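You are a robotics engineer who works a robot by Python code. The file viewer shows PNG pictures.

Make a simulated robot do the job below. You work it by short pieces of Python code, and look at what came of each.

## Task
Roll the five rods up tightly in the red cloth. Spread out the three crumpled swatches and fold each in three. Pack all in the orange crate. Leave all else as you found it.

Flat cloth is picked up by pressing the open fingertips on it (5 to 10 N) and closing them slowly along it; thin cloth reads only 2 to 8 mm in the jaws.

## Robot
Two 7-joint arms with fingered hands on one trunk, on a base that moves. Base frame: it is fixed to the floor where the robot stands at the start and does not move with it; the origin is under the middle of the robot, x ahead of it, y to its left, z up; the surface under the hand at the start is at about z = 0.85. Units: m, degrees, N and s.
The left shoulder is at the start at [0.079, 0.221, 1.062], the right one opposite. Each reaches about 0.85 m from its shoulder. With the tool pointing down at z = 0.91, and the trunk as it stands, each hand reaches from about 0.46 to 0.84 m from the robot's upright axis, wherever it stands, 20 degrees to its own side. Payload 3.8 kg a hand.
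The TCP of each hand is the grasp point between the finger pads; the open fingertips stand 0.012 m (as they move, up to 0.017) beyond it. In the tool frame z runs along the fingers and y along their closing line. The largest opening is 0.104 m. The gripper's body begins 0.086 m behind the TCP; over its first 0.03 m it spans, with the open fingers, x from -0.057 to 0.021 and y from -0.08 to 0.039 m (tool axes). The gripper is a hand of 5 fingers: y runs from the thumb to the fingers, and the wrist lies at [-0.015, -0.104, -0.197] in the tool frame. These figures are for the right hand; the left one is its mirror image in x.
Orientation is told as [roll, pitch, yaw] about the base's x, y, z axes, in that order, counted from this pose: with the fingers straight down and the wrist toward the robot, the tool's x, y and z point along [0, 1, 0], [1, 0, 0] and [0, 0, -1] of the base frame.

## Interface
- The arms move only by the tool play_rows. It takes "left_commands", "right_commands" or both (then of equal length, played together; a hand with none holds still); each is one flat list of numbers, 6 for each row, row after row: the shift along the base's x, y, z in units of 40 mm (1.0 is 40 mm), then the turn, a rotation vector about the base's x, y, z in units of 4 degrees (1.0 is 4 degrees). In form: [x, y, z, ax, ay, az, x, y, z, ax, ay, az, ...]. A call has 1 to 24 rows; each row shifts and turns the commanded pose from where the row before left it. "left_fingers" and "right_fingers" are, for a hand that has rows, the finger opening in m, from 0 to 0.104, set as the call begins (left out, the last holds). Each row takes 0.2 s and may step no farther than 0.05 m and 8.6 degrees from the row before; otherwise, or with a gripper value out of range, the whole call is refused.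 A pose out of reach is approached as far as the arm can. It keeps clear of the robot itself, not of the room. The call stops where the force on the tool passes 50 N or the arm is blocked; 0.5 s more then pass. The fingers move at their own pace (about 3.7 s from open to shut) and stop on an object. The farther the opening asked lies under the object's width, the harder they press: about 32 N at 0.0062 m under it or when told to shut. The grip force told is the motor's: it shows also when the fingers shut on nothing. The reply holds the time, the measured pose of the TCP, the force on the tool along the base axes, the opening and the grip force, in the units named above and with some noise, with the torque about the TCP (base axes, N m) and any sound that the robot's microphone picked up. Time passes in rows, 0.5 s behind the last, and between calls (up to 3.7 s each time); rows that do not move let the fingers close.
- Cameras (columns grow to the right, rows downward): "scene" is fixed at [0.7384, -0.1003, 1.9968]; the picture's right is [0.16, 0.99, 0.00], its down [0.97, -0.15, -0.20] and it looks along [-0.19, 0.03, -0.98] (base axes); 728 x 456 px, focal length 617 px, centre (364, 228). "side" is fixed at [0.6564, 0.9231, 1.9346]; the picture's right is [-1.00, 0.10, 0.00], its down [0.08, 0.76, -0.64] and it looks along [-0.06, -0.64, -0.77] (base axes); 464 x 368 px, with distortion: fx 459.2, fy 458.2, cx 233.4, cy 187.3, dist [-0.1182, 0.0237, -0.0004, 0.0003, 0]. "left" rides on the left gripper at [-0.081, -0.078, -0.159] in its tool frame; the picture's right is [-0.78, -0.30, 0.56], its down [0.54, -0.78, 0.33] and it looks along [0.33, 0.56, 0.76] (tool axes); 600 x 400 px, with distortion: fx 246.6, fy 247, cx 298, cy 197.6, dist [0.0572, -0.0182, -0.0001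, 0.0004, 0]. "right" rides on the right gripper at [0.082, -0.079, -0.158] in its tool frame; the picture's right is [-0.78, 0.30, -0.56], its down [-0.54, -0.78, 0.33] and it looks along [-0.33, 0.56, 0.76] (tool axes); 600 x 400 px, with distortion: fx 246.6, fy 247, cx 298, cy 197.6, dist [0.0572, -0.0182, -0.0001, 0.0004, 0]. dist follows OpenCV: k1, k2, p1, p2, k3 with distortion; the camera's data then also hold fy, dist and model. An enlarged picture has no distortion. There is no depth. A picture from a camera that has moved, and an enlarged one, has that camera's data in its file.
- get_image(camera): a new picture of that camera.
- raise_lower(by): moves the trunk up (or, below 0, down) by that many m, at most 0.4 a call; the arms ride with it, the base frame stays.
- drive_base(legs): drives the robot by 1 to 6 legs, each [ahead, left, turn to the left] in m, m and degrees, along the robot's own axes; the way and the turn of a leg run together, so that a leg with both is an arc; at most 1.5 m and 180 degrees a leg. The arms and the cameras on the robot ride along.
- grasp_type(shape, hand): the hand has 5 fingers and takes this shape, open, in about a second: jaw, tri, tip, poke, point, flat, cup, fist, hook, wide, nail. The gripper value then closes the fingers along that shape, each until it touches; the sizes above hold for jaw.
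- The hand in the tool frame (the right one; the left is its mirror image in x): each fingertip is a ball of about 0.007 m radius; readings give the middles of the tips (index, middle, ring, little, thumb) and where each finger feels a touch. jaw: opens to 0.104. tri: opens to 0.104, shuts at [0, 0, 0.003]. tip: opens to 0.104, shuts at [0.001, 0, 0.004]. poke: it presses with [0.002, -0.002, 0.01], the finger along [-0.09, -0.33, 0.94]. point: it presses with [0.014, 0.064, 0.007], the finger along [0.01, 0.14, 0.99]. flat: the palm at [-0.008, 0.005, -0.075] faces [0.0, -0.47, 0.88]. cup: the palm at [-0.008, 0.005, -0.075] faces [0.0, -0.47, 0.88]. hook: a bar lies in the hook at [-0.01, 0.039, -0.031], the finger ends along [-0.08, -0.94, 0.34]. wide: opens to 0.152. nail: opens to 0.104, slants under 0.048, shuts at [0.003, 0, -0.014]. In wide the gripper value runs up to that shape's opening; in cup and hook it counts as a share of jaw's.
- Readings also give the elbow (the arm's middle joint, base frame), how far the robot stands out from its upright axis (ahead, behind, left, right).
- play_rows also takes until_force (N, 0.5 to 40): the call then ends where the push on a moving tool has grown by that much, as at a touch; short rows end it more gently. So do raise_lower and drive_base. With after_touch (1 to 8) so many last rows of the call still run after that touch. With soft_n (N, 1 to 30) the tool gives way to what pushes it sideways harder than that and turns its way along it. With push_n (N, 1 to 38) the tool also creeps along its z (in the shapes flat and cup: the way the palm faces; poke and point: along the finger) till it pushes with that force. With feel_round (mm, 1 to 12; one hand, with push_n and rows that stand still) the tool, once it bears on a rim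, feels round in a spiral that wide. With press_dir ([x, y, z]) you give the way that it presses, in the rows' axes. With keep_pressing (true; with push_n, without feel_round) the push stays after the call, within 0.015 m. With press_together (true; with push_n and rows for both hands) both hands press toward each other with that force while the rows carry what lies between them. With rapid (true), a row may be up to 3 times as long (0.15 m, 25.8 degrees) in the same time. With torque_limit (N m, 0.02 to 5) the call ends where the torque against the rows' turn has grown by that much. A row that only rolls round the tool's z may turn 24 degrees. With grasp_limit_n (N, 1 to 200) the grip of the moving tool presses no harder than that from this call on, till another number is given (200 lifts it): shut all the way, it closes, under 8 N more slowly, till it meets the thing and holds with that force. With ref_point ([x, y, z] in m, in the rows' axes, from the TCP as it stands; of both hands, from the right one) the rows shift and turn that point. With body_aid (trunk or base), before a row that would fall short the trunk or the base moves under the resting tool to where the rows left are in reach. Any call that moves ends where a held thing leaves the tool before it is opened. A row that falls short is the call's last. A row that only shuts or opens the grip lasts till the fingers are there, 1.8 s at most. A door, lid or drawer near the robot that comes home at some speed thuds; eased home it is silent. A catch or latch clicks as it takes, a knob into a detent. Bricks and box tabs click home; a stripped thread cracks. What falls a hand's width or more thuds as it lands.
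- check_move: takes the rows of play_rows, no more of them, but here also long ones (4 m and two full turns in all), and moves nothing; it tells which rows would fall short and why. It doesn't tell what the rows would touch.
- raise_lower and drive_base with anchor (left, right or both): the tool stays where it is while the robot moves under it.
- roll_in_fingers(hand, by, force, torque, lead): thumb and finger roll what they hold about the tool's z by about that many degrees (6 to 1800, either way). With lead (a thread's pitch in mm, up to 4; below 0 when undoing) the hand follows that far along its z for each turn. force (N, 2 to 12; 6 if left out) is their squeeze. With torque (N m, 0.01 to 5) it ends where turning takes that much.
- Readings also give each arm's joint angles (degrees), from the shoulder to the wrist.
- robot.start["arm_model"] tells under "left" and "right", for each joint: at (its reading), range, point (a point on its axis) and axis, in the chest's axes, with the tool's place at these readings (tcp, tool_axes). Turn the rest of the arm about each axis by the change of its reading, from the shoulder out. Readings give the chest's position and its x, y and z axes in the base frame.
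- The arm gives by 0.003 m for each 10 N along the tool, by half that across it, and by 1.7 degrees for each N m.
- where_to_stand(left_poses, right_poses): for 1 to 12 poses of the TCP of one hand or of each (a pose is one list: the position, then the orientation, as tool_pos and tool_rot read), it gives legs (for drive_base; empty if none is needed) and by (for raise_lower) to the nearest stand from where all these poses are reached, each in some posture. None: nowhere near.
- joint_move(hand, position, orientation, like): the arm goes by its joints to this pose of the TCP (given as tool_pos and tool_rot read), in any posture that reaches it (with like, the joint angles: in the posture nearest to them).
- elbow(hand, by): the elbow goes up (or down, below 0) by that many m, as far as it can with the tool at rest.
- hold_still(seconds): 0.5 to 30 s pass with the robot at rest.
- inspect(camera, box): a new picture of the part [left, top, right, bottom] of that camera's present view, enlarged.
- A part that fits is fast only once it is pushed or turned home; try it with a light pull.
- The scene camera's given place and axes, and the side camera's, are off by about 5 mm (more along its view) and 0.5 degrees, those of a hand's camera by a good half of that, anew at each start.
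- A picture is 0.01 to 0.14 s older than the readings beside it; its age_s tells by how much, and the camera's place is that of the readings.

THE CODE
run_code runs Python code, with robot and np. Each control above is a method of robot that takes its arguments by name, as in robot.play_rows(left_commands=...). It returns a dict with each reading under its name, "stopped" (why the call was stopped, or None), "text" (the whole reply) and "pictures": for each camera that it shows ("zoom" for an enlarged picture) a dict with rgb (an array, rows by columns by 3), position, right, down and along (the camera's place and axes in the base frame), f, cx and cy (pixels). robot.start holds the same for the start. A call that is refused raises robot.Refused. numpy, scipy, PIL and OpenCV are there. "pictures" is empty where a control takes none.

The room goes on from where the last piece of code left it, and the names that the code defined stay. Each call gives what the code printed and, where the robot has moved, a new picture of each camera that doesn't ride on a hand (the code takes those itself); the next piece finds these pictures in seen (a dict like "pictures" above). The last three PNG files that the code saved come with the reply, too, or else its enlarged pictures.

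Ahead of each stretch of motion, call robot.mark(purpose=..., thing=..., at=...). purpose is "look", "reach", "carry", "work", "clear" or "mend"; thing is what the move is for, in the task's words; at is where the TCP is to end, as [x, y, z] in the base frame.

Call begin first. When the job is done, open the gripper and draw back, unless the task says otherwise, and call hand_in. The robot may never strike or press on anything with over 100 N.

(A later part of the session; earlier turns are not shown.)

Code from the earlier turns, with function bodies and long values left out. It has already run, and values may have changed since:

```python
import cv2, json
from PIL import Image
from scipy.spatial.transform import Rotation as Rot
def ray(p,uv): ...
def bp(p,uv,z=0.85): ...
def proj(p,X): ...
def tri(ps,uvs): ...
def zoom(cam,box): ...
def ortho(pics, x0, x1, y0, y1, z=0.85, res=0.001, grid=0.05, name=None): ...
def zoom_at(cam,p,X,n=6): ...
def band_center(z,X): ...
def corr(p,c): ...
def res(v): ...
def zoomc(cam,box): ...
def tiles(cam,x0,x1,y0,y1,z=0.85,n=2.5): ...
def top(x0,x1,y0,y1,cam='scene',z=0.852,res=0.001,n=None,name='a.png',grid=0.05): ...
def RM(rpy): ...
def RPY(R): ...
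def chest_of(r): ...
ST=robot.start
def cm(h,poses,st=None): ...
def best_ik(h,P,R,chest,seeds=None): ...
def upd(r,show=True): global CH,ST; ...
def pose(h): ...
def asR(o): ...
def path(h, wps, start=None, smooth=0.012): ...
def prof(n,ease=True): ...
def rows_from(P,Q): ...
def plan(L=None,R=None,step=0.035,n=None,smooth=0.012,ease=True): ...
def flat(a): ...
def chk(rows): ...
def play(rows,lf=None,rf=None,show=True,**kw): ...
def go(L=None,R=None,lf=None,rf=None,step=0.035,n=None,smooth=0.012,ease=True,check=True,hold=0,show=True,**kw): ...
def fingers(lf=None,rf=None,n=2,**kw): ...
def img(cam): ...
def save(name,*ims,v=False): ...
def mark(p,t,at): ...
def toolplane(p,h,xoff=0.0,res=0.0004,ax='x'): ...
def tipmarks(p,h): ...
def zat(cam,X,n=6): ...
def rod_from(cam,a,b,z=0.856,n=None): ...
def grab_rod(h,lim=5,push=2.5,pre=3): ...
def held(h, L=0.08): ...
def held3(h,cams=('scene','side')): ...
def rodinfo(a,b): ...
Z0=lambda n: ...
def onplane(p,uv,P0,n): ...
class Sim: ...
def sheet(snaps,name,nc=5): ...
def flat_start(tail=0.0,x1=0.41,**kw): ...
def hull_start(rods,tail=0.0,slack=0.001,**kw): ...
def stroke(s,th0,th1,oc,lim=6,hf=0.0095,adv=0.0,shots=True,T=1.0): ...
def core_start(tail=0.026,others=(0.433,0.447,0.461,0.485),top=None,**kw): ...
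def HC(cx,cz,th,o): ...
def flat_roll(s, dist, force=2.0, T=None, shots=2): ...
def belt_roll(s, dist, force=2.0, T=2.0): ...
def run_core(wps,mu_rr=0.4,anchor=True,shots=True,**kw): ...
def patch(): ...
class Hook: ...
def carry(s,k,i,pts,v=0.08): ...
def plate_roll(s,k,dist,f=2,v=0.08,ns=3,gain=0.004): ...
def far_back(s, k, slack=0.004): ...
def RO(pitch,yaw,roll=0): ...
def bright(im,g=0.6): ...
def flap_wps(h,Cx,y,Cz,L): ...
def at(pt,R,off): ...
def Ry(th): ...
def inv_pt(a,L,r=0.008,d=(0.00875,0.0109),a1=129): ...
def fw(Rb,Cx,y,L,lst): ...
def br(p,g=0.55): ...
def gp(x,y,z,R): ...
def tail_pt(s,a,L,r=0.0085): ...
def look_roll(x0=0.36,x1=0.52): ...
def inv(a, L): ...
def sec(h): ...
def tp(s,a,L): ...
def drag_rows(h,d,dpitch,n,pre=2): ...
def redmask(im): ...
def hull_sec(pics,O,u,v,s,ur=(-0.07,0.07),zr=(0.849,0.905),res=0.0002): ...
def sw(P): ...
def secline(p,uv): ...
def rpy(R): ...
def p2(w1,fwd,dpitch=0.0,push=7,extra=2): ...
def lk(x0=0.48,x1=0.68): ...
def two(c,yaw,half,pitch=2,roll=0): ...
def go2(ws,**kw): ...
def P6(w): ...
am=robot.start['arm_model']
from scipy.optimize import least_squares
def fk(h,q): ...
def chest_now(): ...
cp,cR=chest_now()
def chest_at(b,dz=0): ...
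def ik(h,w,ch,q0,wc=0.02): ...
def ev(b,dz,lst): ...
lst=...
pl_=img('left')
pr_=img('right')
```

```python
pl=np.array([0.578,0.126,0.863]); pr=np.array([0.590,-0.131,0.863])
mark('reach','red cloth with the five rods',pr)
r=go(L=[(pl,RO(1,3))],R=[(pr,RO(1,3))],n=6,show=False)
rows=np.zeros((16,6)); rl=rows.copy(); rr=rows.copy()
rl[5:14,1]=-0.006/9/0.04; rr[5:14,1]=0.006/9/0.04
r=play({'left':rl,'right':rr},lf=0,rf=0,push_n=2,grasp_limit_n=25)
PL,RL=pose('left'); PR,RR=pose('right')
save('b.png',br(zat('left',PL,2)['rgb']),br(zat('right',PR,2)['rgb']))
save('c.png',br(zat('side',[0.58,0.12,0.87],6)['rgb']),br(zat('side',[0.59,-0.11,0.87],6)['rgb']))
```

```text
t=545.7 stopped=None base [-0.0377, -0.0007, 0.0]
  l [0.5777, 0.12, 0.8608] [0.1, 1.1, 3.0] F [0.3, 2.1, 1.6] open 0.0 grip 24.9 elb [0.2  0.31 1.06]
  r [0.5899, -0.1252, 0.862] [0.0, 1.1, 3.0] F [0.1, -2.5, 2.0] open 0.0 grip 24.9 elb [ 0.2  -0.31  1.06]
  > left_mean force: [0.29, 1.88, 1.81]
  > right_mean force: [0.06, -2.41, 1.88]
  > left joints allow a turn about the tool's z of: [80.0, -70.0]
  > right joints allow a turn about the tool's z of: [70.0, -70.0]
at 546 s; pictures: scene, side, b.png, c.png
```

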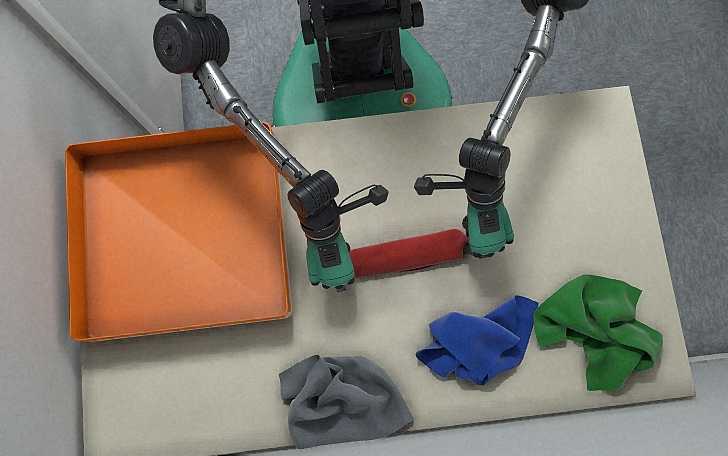

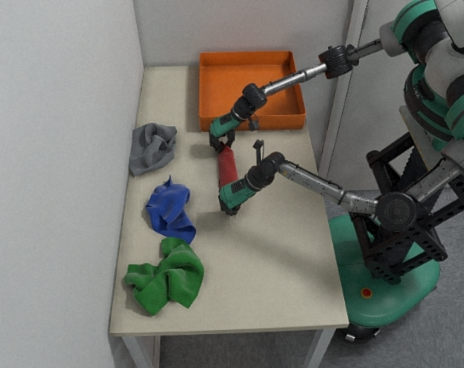

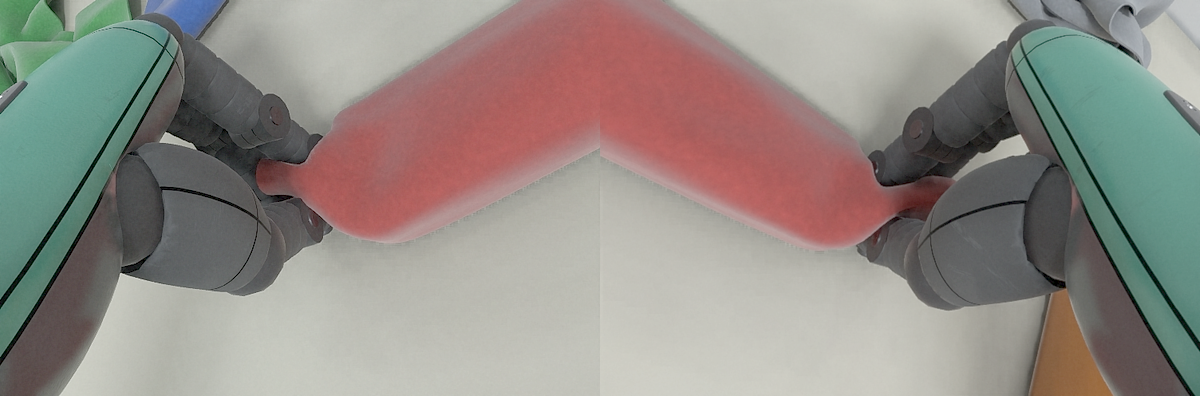

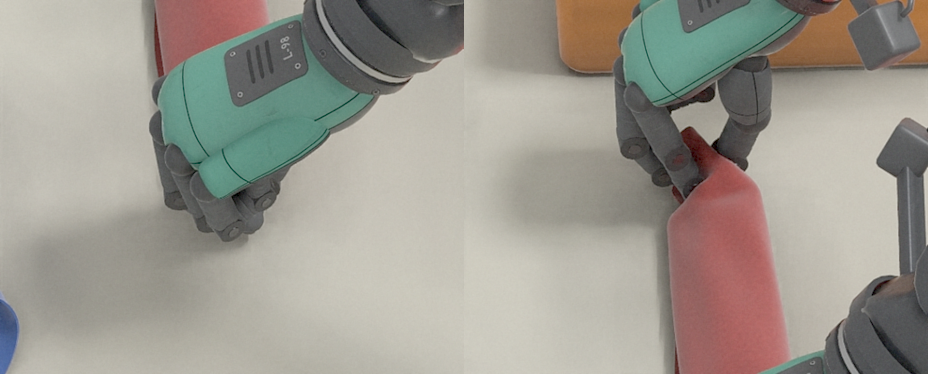

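```python
half=np.linalg.norm((PL-PR)[:2])/2+0.0007; c0=(PL+PR)/2; print(half,c0)
w=two([c0[0]-0.004,c0[1],0.915],3,half,0)
mark('carry','red cloth with the five rods',w[1][0])
r=go2([w],n=7,hold=2)
save('b.png',br(img('left')['rgb']),br(img('right')['rgb']))
save('c.png',br(zat('side',[0.58,0.10,0.89],5)['rgb']),br(zat('side',[0.59,-0.07,0.89],5)['rgb']))
```

```text
0.12345165986657777 [ 0.5838 -0.0026  0.8614]
t=547.6 stopped=None base [-0.0377, -0.0007, 0.0]
  l [0.5737, 0.1202, 0.9137] [0.0, 0.2, 3.1] F [0.6, -0.1, -1.1] open 0.0 grip 24.7 elb [0.2  0.32 1.07]
  r [0.5867, -0.1255, 0.9141] [-0.2, 0.1, 2.9] F [0.0, -0.5, -1.8] open 0.0 grip 25.2 elb [ 0.2  -0.32  1.07]
  > left_mean force: [0.61, -0.01, -1.01]
  > right_mean force: [0.07, -0.51, -1.65]
  > left joints allow a turn about the tool's z of: [90.0, -80.0]
  > right joints allow a turn about the tool's z of: [80.0, -80.0]
at 548 s; pictures: scene, side, b.png, c.png
```

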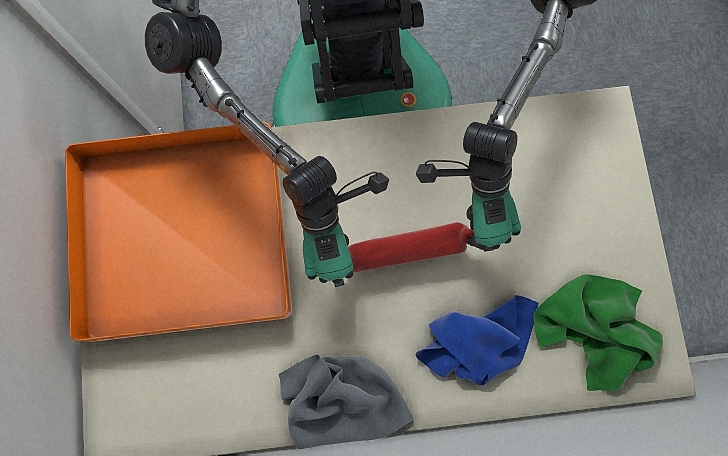

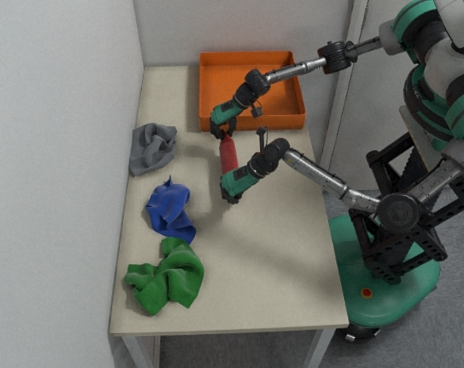

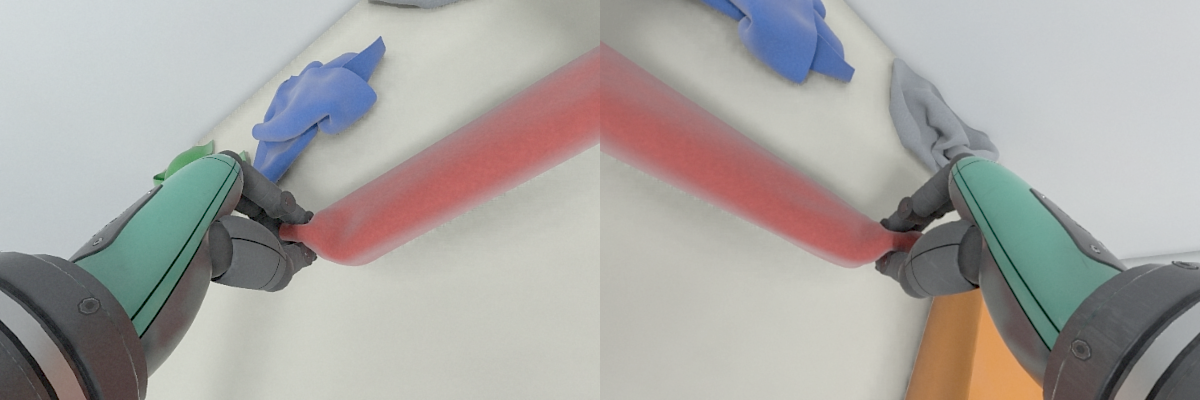

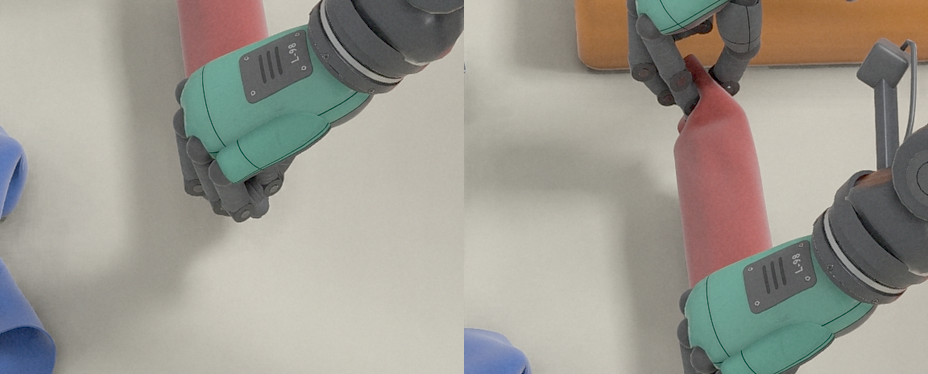

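```python
def to_now(w,b):
    b0=ST['robot x, y, heading']; Rz=Rot.from_euler('z',b0[2]-b[2],degrees=True).as_matrix()
    return (np.array([b0[0],b0[1],0])+Rz@(w[0]-np.array([b[0],b[1],0])),Rz@w[1])
def leg_to(b):
    b0=ST['robot x, y, heading']; dth=b[2]-b0[2]; a=np.radians(b0[2]+dth/2); d=np.array(b[:2])-np.array(b0[:2])
    k=1 if abs(dth)<0.1 else np.radians(dth/2)/np.sin(np.radians(dth/2))
    return [float(k*(d[0]*np.cos(a)+d[1]*np.sin(a))),float(k*(-d[0]*np.sin(a)+d[1]*np.cos(a))),float(dth)]
B1=(0.02,0.0,-30)
wf=two([0.41,-0.375,0.99],-2,half,-4); wn=(to_now(wf[0],B1),to_now(wf[1],B1)); print(wn[0][0],wn[1][0])
w1=two([0.56,-0.03,0.975],7,half,-2)
rows=plan(L=[w1[0],wn[0]],R=[w1[1],wn[1]],step=0.02,smooth=0.03)
t=chk(rows); print(t,len(rows['left']))
# separation along the way
pl=pose('left')[0]+np.cumsum(rows['left'][:,:3],0)*0.04; pr=pose('right')[0]+np.cumsum(rows['right'][:,:3],0)*0.04
print(np.round(np.linalg.norm(pl-pr,axis=1),4)); print(leg_to(B1))
```

```text
[ 0.4296 -0.0215  0.99  ] [ 0.5455 -0.2395  0.99  ]
every row is in reach 14
[0.2454 0.2444 0.2433 0.2419 0.2403 0.2388 0.2378 0.2378 0.2386 0.2401 0.2421 0.2442 0.246  0.2469]
[0.05619244560964103, 0.015789758707670718, -30.0]
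at 548 s; pictures: scene, side
```

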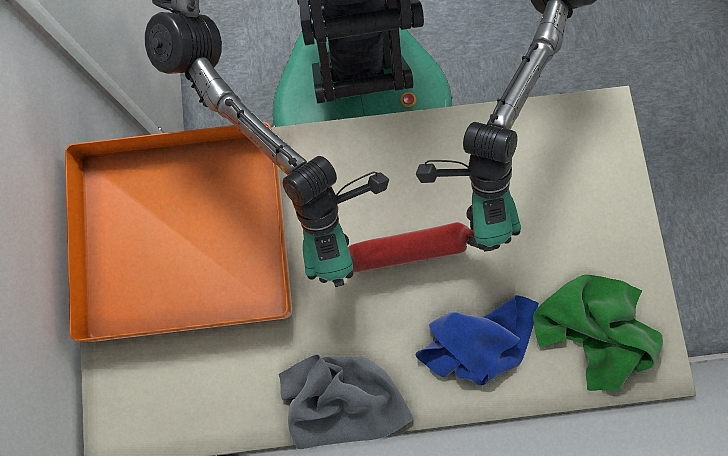

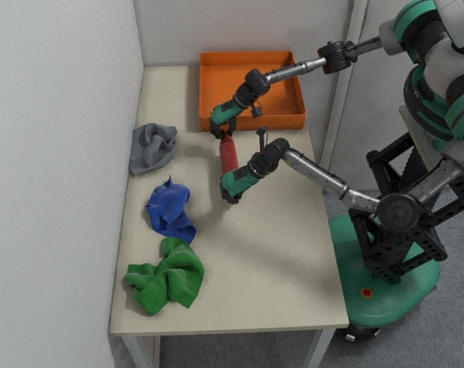

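```python
from scipy.ndimage import gaussian_filter1d
def rows_seq(h,seq):
    P,R=pose(h); out=[]
    for (p,r) in seq:
        out.append(np.r_[(p-P)/0.04,np.degrees(Rot.from_matrix(r@R.T).as_rotvec())/4]); P,R=p,r
    return np.array(out)
def plan_par(fun,pars,step=0.025,n=None,smooth=0.015,ease=True):
    # pars: list of parameter vectors, first = present; fun(par)->(wL,wR)
    pars=np.array(pars,float); ws=[fun(p) for p in pars]
    seg=[max(max(np.linalg.norm(a[k][0]-b[k][0]),np.degrees(Rot.from_matrix(a[k][1]@b[k][1].T).magnitude())*0.004) for k in (0,1)) for a,b in zip(ws[:-1],ws[1:])]
    s=np.r_[0,np.cumsum(seg)]; N=max(int(s[-1]/0.001),4); ss=np.linspace(0,s[-1],N)
    X=np.array([np.interp(ss,s,pars[:,j]) for j in range(pars.shape[1])]).T
    if smooth and len(pars)>2:
        m=min(N-1,int(4*smooth/0.001)); Xp=np.vstack([2*X[0]-X[m:0:-1],X,2*X[-1]-X[-2:-m-2:-1]])
        X=gaussian_filter1d(Xp,min(smooth/0.001,m/4),axis=0)[m:m+N]
    if n is None:
        n=max(1,int(np.ceil(s[-1]/step)))+(2 if ease else 0)
    t=prof(n,ease); idx=t*(N-1); Y=np.array([np.interp(idx,np.arange(N),X[:,j]) for j in range(X.shape[1])]).T
    if len(Y)==n+1: Y=Y[1:]
    W=[fun(y) for y in Y]; w0=ws[0]; out={}
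    for k,h in enumerate(('left','right')):
        P,R=pose(h); dP=P-w0[k][0]; dR=Rot.from_matrix(R@w0[k][1].T).as_rotvec(); seq=[]
        for i,w in enumerate(W):
            f=1-(i+1)/len(W); seq.append((w[k][0]+dP*f,Rot.from_rotvec(dR*f).as_matrix()@w[k][1]))
        out[h]=rows_seq(h,seq)
    return out
ftwo=lambda p: two(p[:3],p[3],p[4],p[5],p[6])
def par_now(roll=0):
    PL,RL=pose('left'); PR,RR=pose('right'); d=PL-PR
    return np.r_[(PL+PR)/2,np.degrees(np.arctan2(-d[0],d[1])),np.linalg.norm(d[:2])/2,(rpy(RL)[1]+rpy(RR)[1])/2,roll]
print(prof(6,True))
cn=(wn[0][0]+wn[1][0])/2
rows=plan_par(ftwo,[par_now(),[0.56,-0.03,0.98,8,half,-2,0],np.r_[cn,28,half,-4,0]],step=0.018)
pl=pose('left')[0]+np.cumsum(rows['left'][:,:3],0)*0.04; pr=pose('right')[0]+np.cumsum(rows['right'][:,:3],0)*0.04
print(np.round(np.linalg.norm(pl-pr,axis=1),4)); print(np.round(pr,3)); t=chk(rows); print(t)
if 'fall short' not in t:
    mark('carry','red cloth with the five rods',two([0.365,-0.4025,0.868],-2,half)[1][0])
    r=play(rows)
    if not r['stopped']:
        r=upd(robot.drive_base(legs=[leg_to(B1)]))
    save('b.png',br(img('left')['rgb']),br(img('right')['rgb']))
```

```text
[0.     0.1111 0.3333 0.5556 0.7778 0.9333 1.    ]
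[0.2461 0.2463 0.2465 0.2467 0.2468 0.2469 0.2469 0.2469 0.2469 0.2469 0.2469 0.2469 0.2469 0.2469 0.2469 0.2469]
[[ 0.586 -0.128  0.921]
 [ 0.584 -0.133  0.933]
 [ 0.582 -0.139  0.947]
 [ 0.58  -0.145  0.961]
 [ 0.578 -0.151  0.973]
 [ 0.575 -0.159  0.979]
 [ 0.572 -0.169  0.982]
 [ 0.569 -0.178  0.983]
 [ 0.566 -0.188  0.984]
 [ 0.562 -0.197  0.985]
 [ 0.559 -0.206  0.986]
 [ 0.556 -0.215  0.987]
 [ 0.552 -0.223  0.988]
 [ 0.549 -0.231  0.989]
 [ 0.547 -0.237  0.99 ]
 [ 0.546 -0.239  0.99 ]]
every row is in reach
t=551.4 stopped=None base [-0.0377, -0.0007, 0.0]
  l [0.43, -0.0219, 0.9901] [-0.1, -4.2, 27.7] F [-0.1, 0.4, -0.7] open 0.0 grip 24.9 elb [0.24 0.24 1.09]
  r [0.5449, -0.2389, 0.9894] [0.1, -4.1, 28.3] F [-0.3, -0.5, -1.2] open 0.0 grip 24.9 elb [ 0.15 -0.42  1.1 ]
  > left joints allow a turn about the tool's z of: [250.0, 0.0]
  > right joints allow a turn about the tool's z of: [100.0, -90.0]
t=564.2 stopped=None base [0.0196, 0.0014, -30.1]
  l [0.4129, -0.2565, 0.9907] [-0.1, -4.1, -2.6] F [-0.1, -0.2, -0.8] open 0.0 grip 25.2 elb [0.38 0.07 1.09]
  r [0.4023, -0.5026, 0.9902] [0.1, -4.1, -2.0] F [-0.4, 0.0, -0.9] open 0.0 grip 25.5 elb [-0.03 -0.46  1.1 ]
at 564 s; pictures: scene, side, b.png
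```

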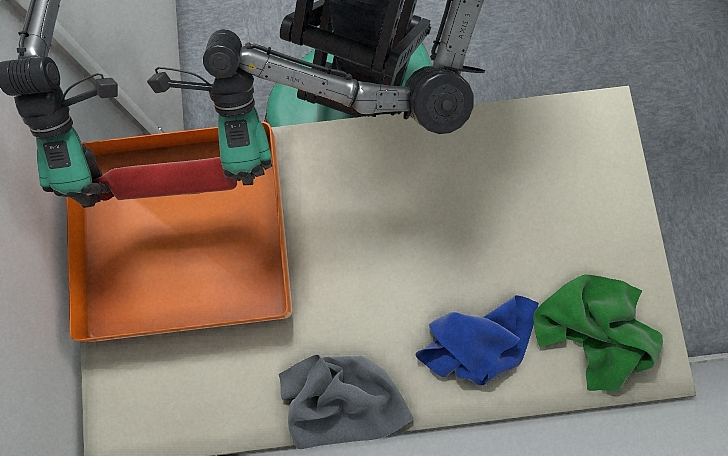

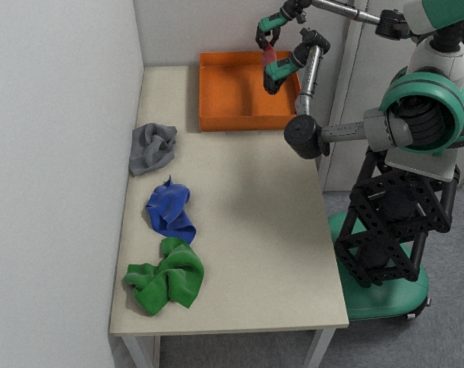

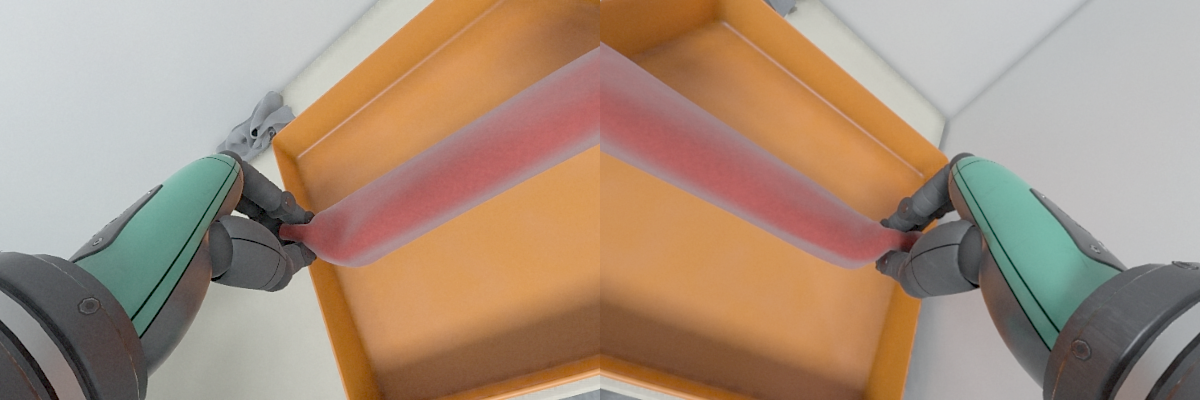

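```python
def drawpts(p,X,col=(0,255,0),g=0.6):
    im=br(p['rgb'],g).copy()
    for uv in proj(p,np.atleast_2d(X)): cv2.drawMarker(im,(int(round(uv[0])),int(round(uv[1]))),col,cv2.MARKER_CROSS,7,1)
    return im
def tips(h):
    P,R=pose(h); return P+np.array(ST[h+'_fingertips'])@R.T
rim=np.array([[0.665,-0.223,0.92],[0.303,-0.209,0.92],[0.288,-0.588,0.92],[0.646,-0.603,0.92]])
X=np.vstack([tips('left'),tips('right'),rim])
save('c.png',drawpts(zat('side',[0.41,-0.38,0.96],4),X),drawpts(zat('scene',[0.42,-0.40,0.98],2.6),X))
save('b.png',drawpts(img('left'),X),drawpts(img('right'),X))
```

```text
at 564 s; pictures: c.png, b.png
```

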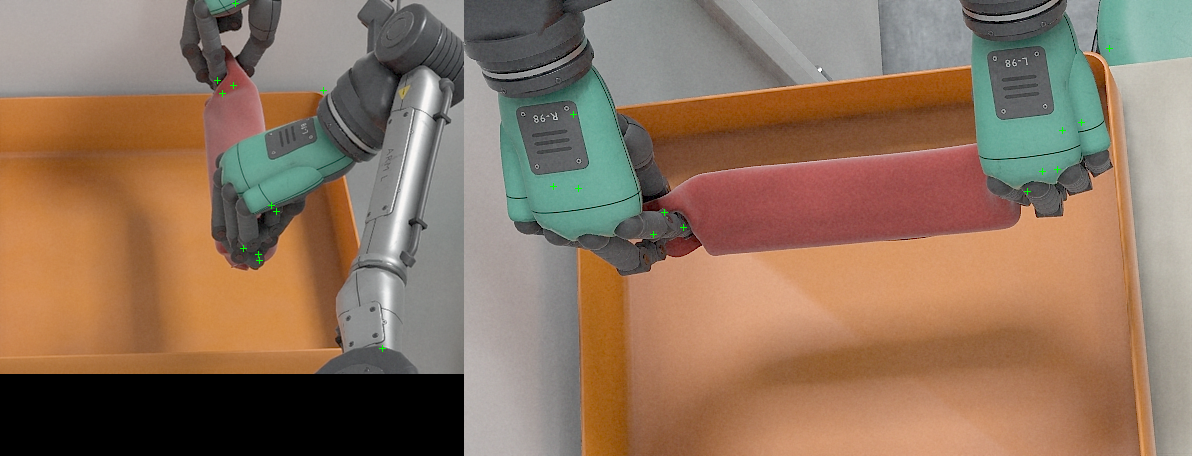

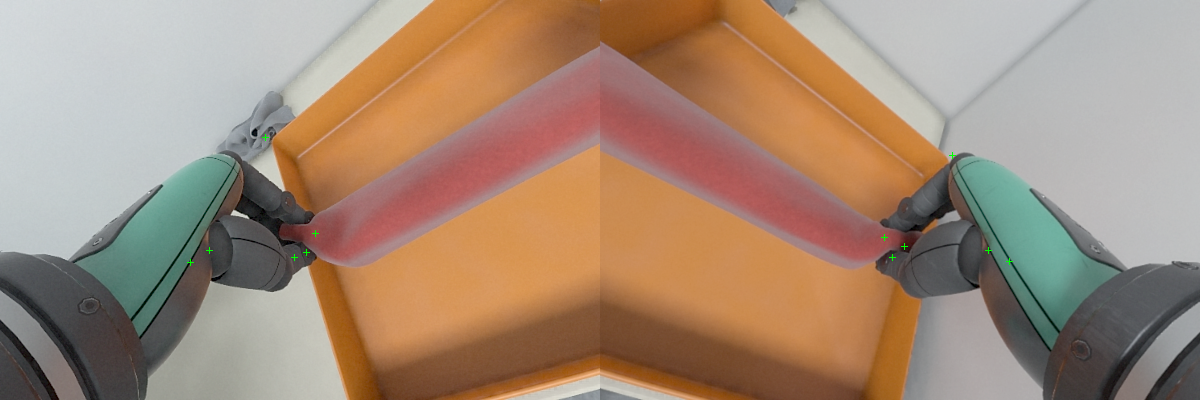

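```python
rows=plan_par(ftwo,[par_now(),[0.402,-0.402,0.965,-2.3,half,-2,0],[0.395,-0.4025,0.90,-2.3,half,0,0],[0.373,-0.4025,0.872,-2.3,half,0,0]],step=0.014,smooth=0.01)
t=chk(rows); print(t,len(rows['left']))
if 'fall short' not in t:
    mark('carry','red cloth with the five rods',two([0.372,-0.4025,0.866],-2,half)[1][0])
    rows={h:np.vstack([v,np.zeros((2,6))]) for h,v in rows.items()}
    r=play(rows)
    save('b.png',br(img('left')['rgb']),br(img('right')['rgb']))
    save('c.png',br(zat('side',[0.41,-0.38,0.90],4)['rgb']),br(zat('scene',[0.42,-0.40,0.90],2.6)['rgb']))
```

```text
every row is in reach 12
t=567.5 stopped=None base [0.0196, 0.0014, -30.1]
  l [0.3785, -0.2792, 0.8721] [0.1, 0.2, -2.2] F [0.3, 0.0, 0.1] open 0.0 grip 24.5 elb [0.35 0.06 1.06]
  r [0.3681, -0.526, 0.8716] [-0.2, 0.2, -2.4] F [-0.3, -0.5, -0.6] open 0.0 grip 25.2 elb [-0.05 -0.45  1.07]
  > left_mean force: [0.26, -0.03, 0.07]
  > right_mean force: [-0.17, -0.52, -0.22]
  > left joints allow a turn about the tool's z of: [190.0, -80.0]
  > right joints allow a turn about the tool's z of: [150.0, -70.0]
at 567 s; pictures: scene, side, b.png, c.png
```

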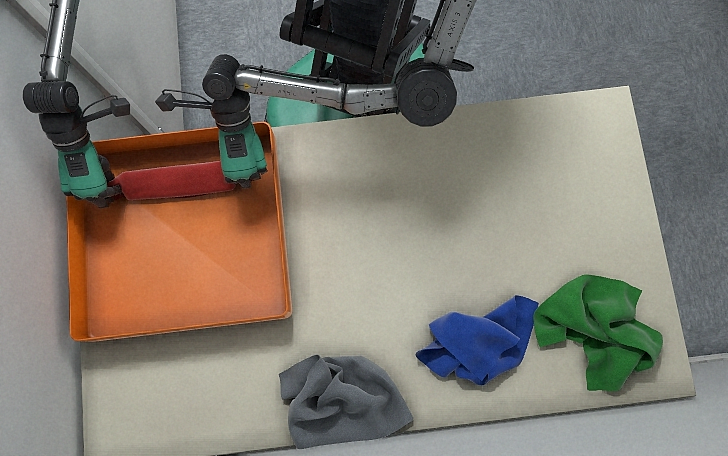

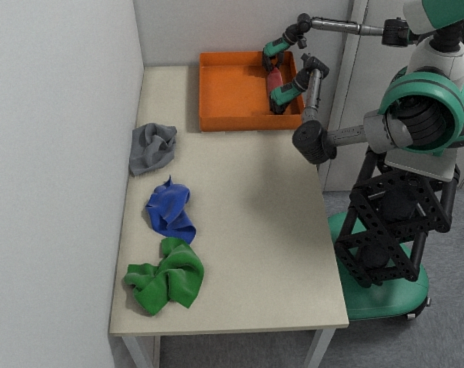

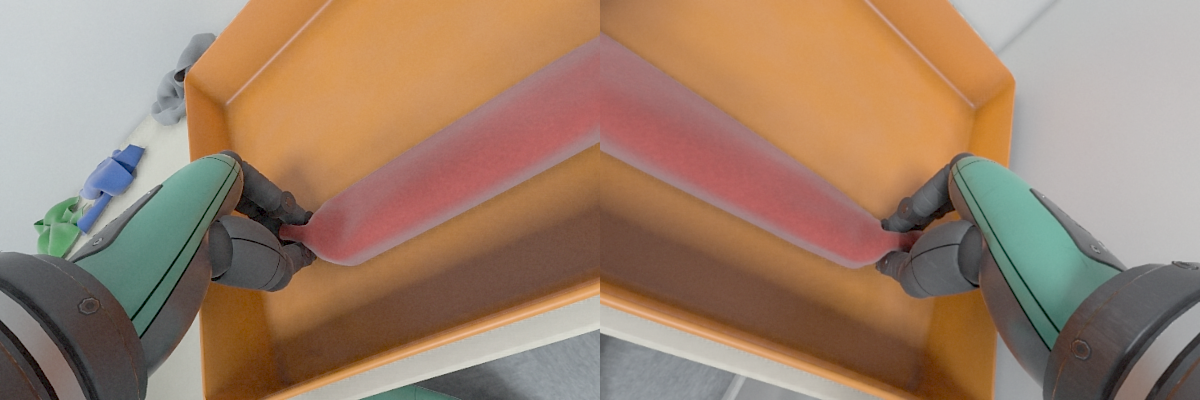

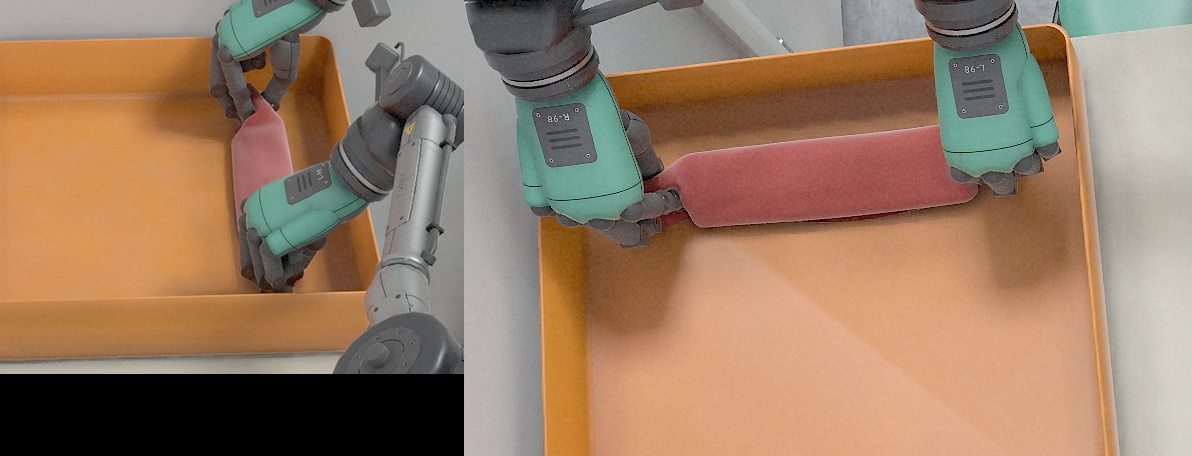

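```python
p0=par_now()
rows=plan_par(ftwo,[p0,[p0[0]+0.008,p0[1],0.871,-2.3,half,15,0]],n=5)
print(chk(rows))
mark('carry','red cloth with the five rods',pose('right')[0]+[0.008,0,0])
r=play(rows,show=False)
p1=par_now()
rows=plan_par(ftwo,[p1,[p1[0],p1[1],0.878,-2.3,half,13,0],[p1[0]+0.002,p1[1],0.93,-2.3,half,6,0],[p1[0]+0.03,p1[1]+0.03,0.975,-2.3,half,0,0]],n=11,smooth=0.008)
print(chk(rows))
rows={h:np.vstack([np.zeros((5,6)),v]) for h,v in rows.items()}
mark('clear','red cloth with the five rods',two([p1[0]+0.03,p1[1]+0.03,0.975],-2.3,half)[1][0])
r=play(rows,lf=0.05,rf=0.05)
save('b.png',br(img('left')['rgb']),br(img('right')['rgb']))
save('c.png',br(zat('side',[0.41,-0.38,0.90],4)['rgb']),br(zat('scene',[0.42,-0.40,0.90],2.6)['rgb']))
```

```text
every row is in reach
every row is in reach
t=573.5 stopped=None base [0.0196, 0.0014, -30.1]
  l [0.4157, -0.2493, 0.9751] [-0.1, 0.1, -2.3] F [0.1, 0.3, 0.0] open 0.0507 grip 0.0 elb [0.41 0.08 1.13]
  r [0.4064, -0.4959, 0.9752] [0.0, 0.0, -2.5] F [-0.2, -0.5, -0.7] open 0.0504 grip 0.0 elb [-0.02 -0.46  1.1 ]
  > left joints allow a turn about the tool's z of: [250.0, -80.0]
  > right joints allow a turn about the tool's z of: [100.0, -80.0]
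at 573 s; pictures: scene, side, b.png, c.png
```

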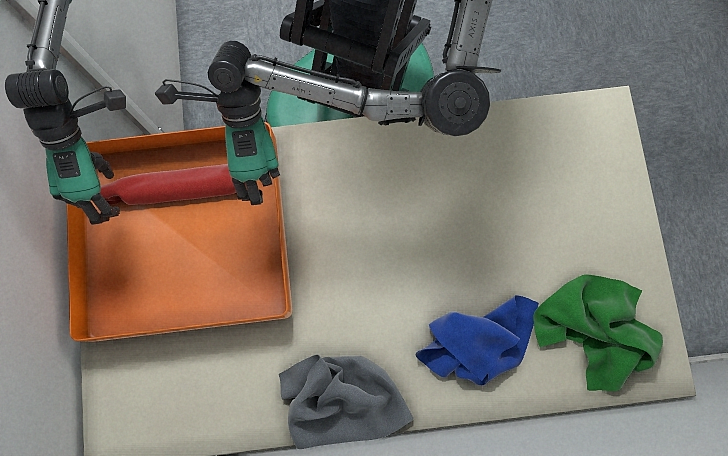

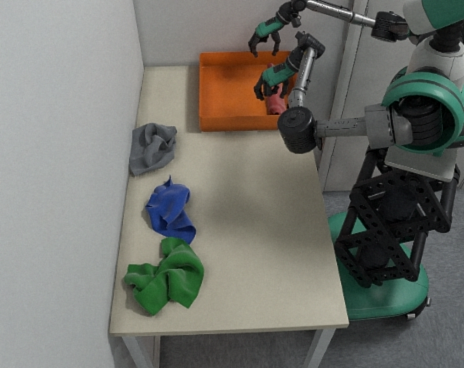

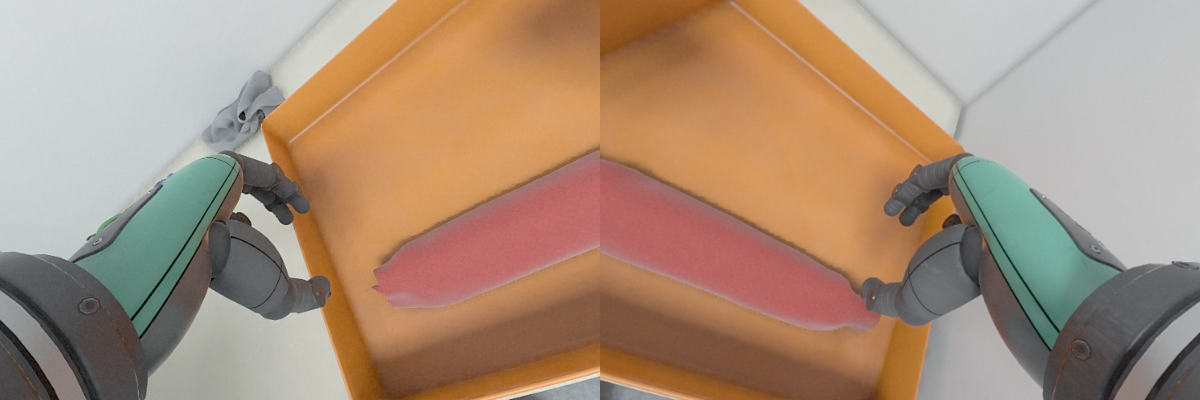

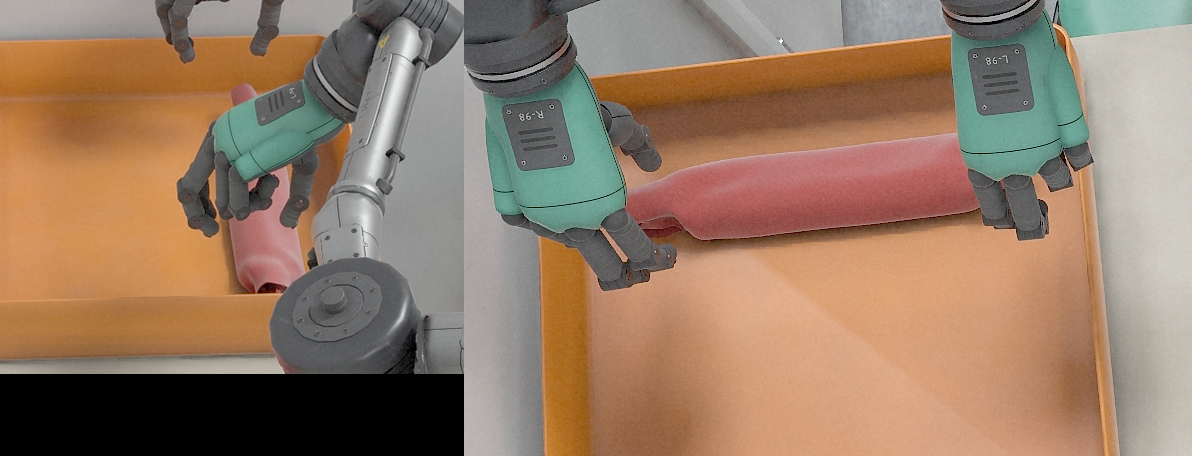

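```python
def swatch_pics(x0,x1,y0,y1,z=0.86,res=0.0004,g=0.55,names=('s0.png','s1.png'),grid=0.02):
    for cam,nm in zip(('scene','side'),names):
        if nm is None: continue
        top(x0,x1,y0,y1,cam=cam,z=z,res=res,name=nm,grid=grid)
        Image.fromarray(br(np.array(Image.open(nm)),g)).save(nm)
swatch_pics(0.66,0.87,-0.04,0.25,res=0.0003)
```

```text
at 573 s; pictures: s0.png, s1.png
```

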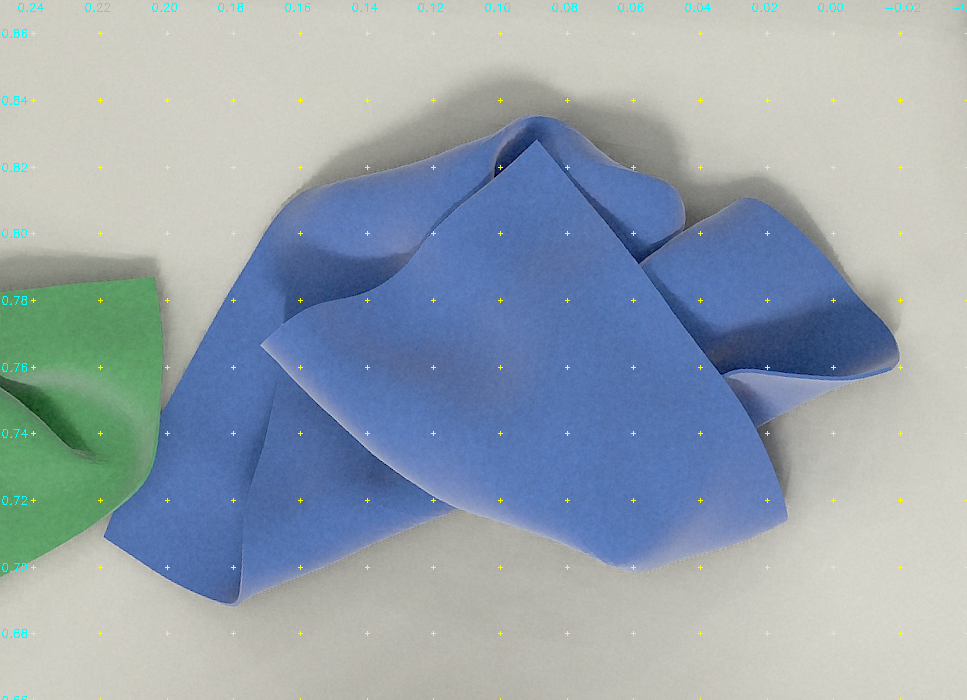

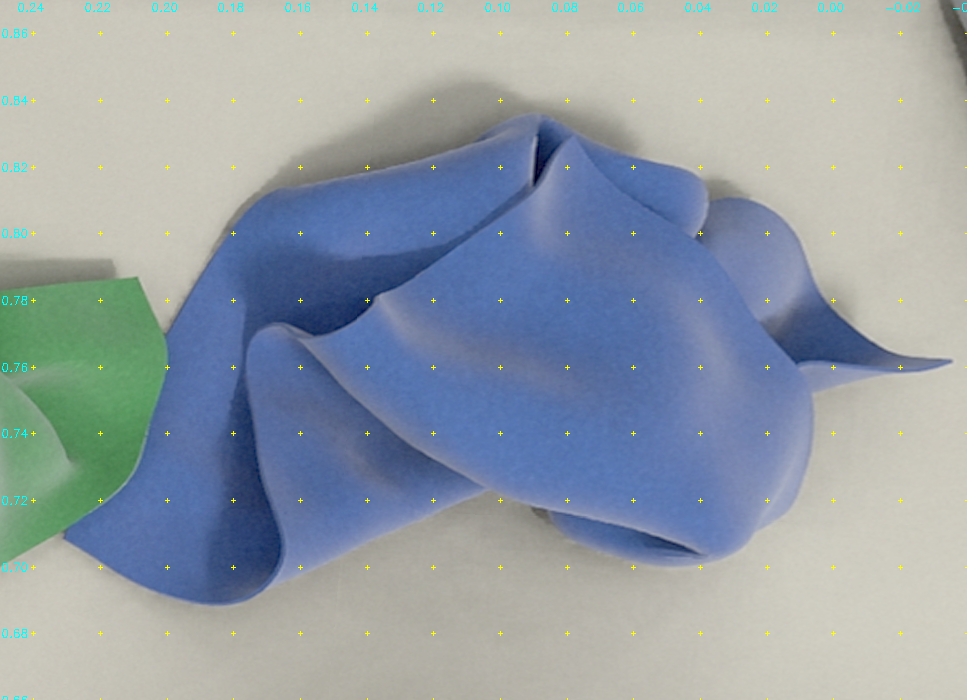

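```python
swatch_pics(0.65,0.91,0.17,0.46,res=0.0003)
```

```text
at 573 s; pictures: s0.png, s1.png
```

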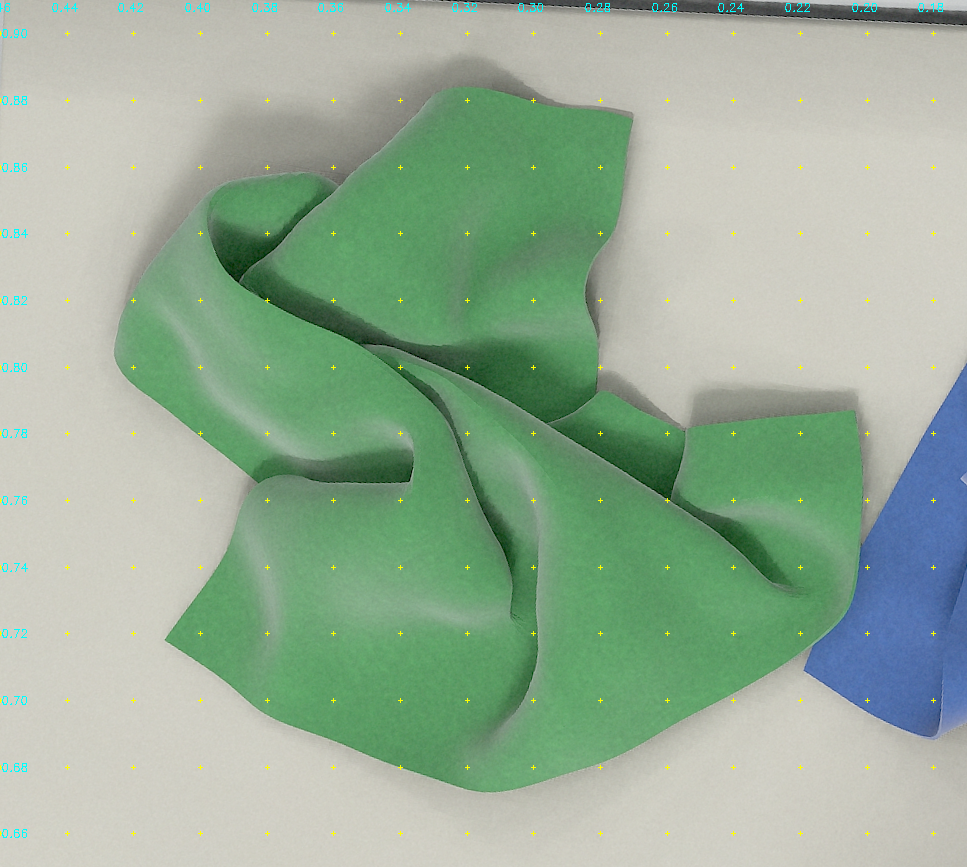

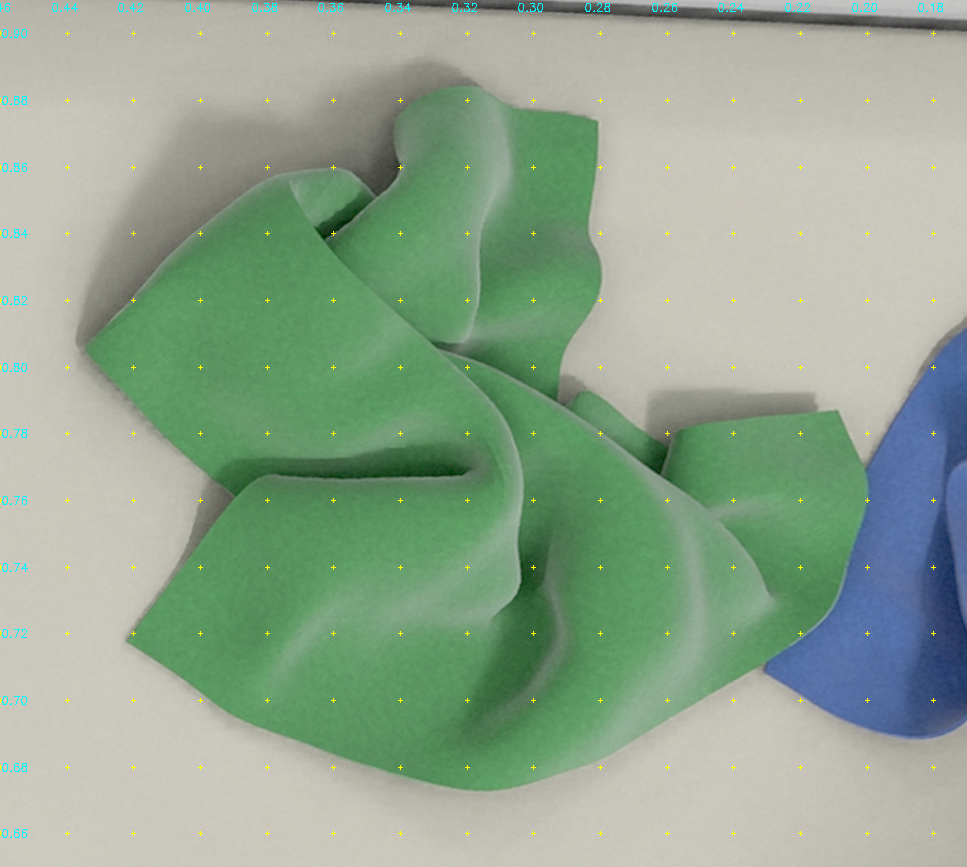

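```python
swatch_pics(0.71,0.92,-0.30,-0.02,res=0.0003)
```

```text
at 573 s; pictures: s0.png, s1.png
```

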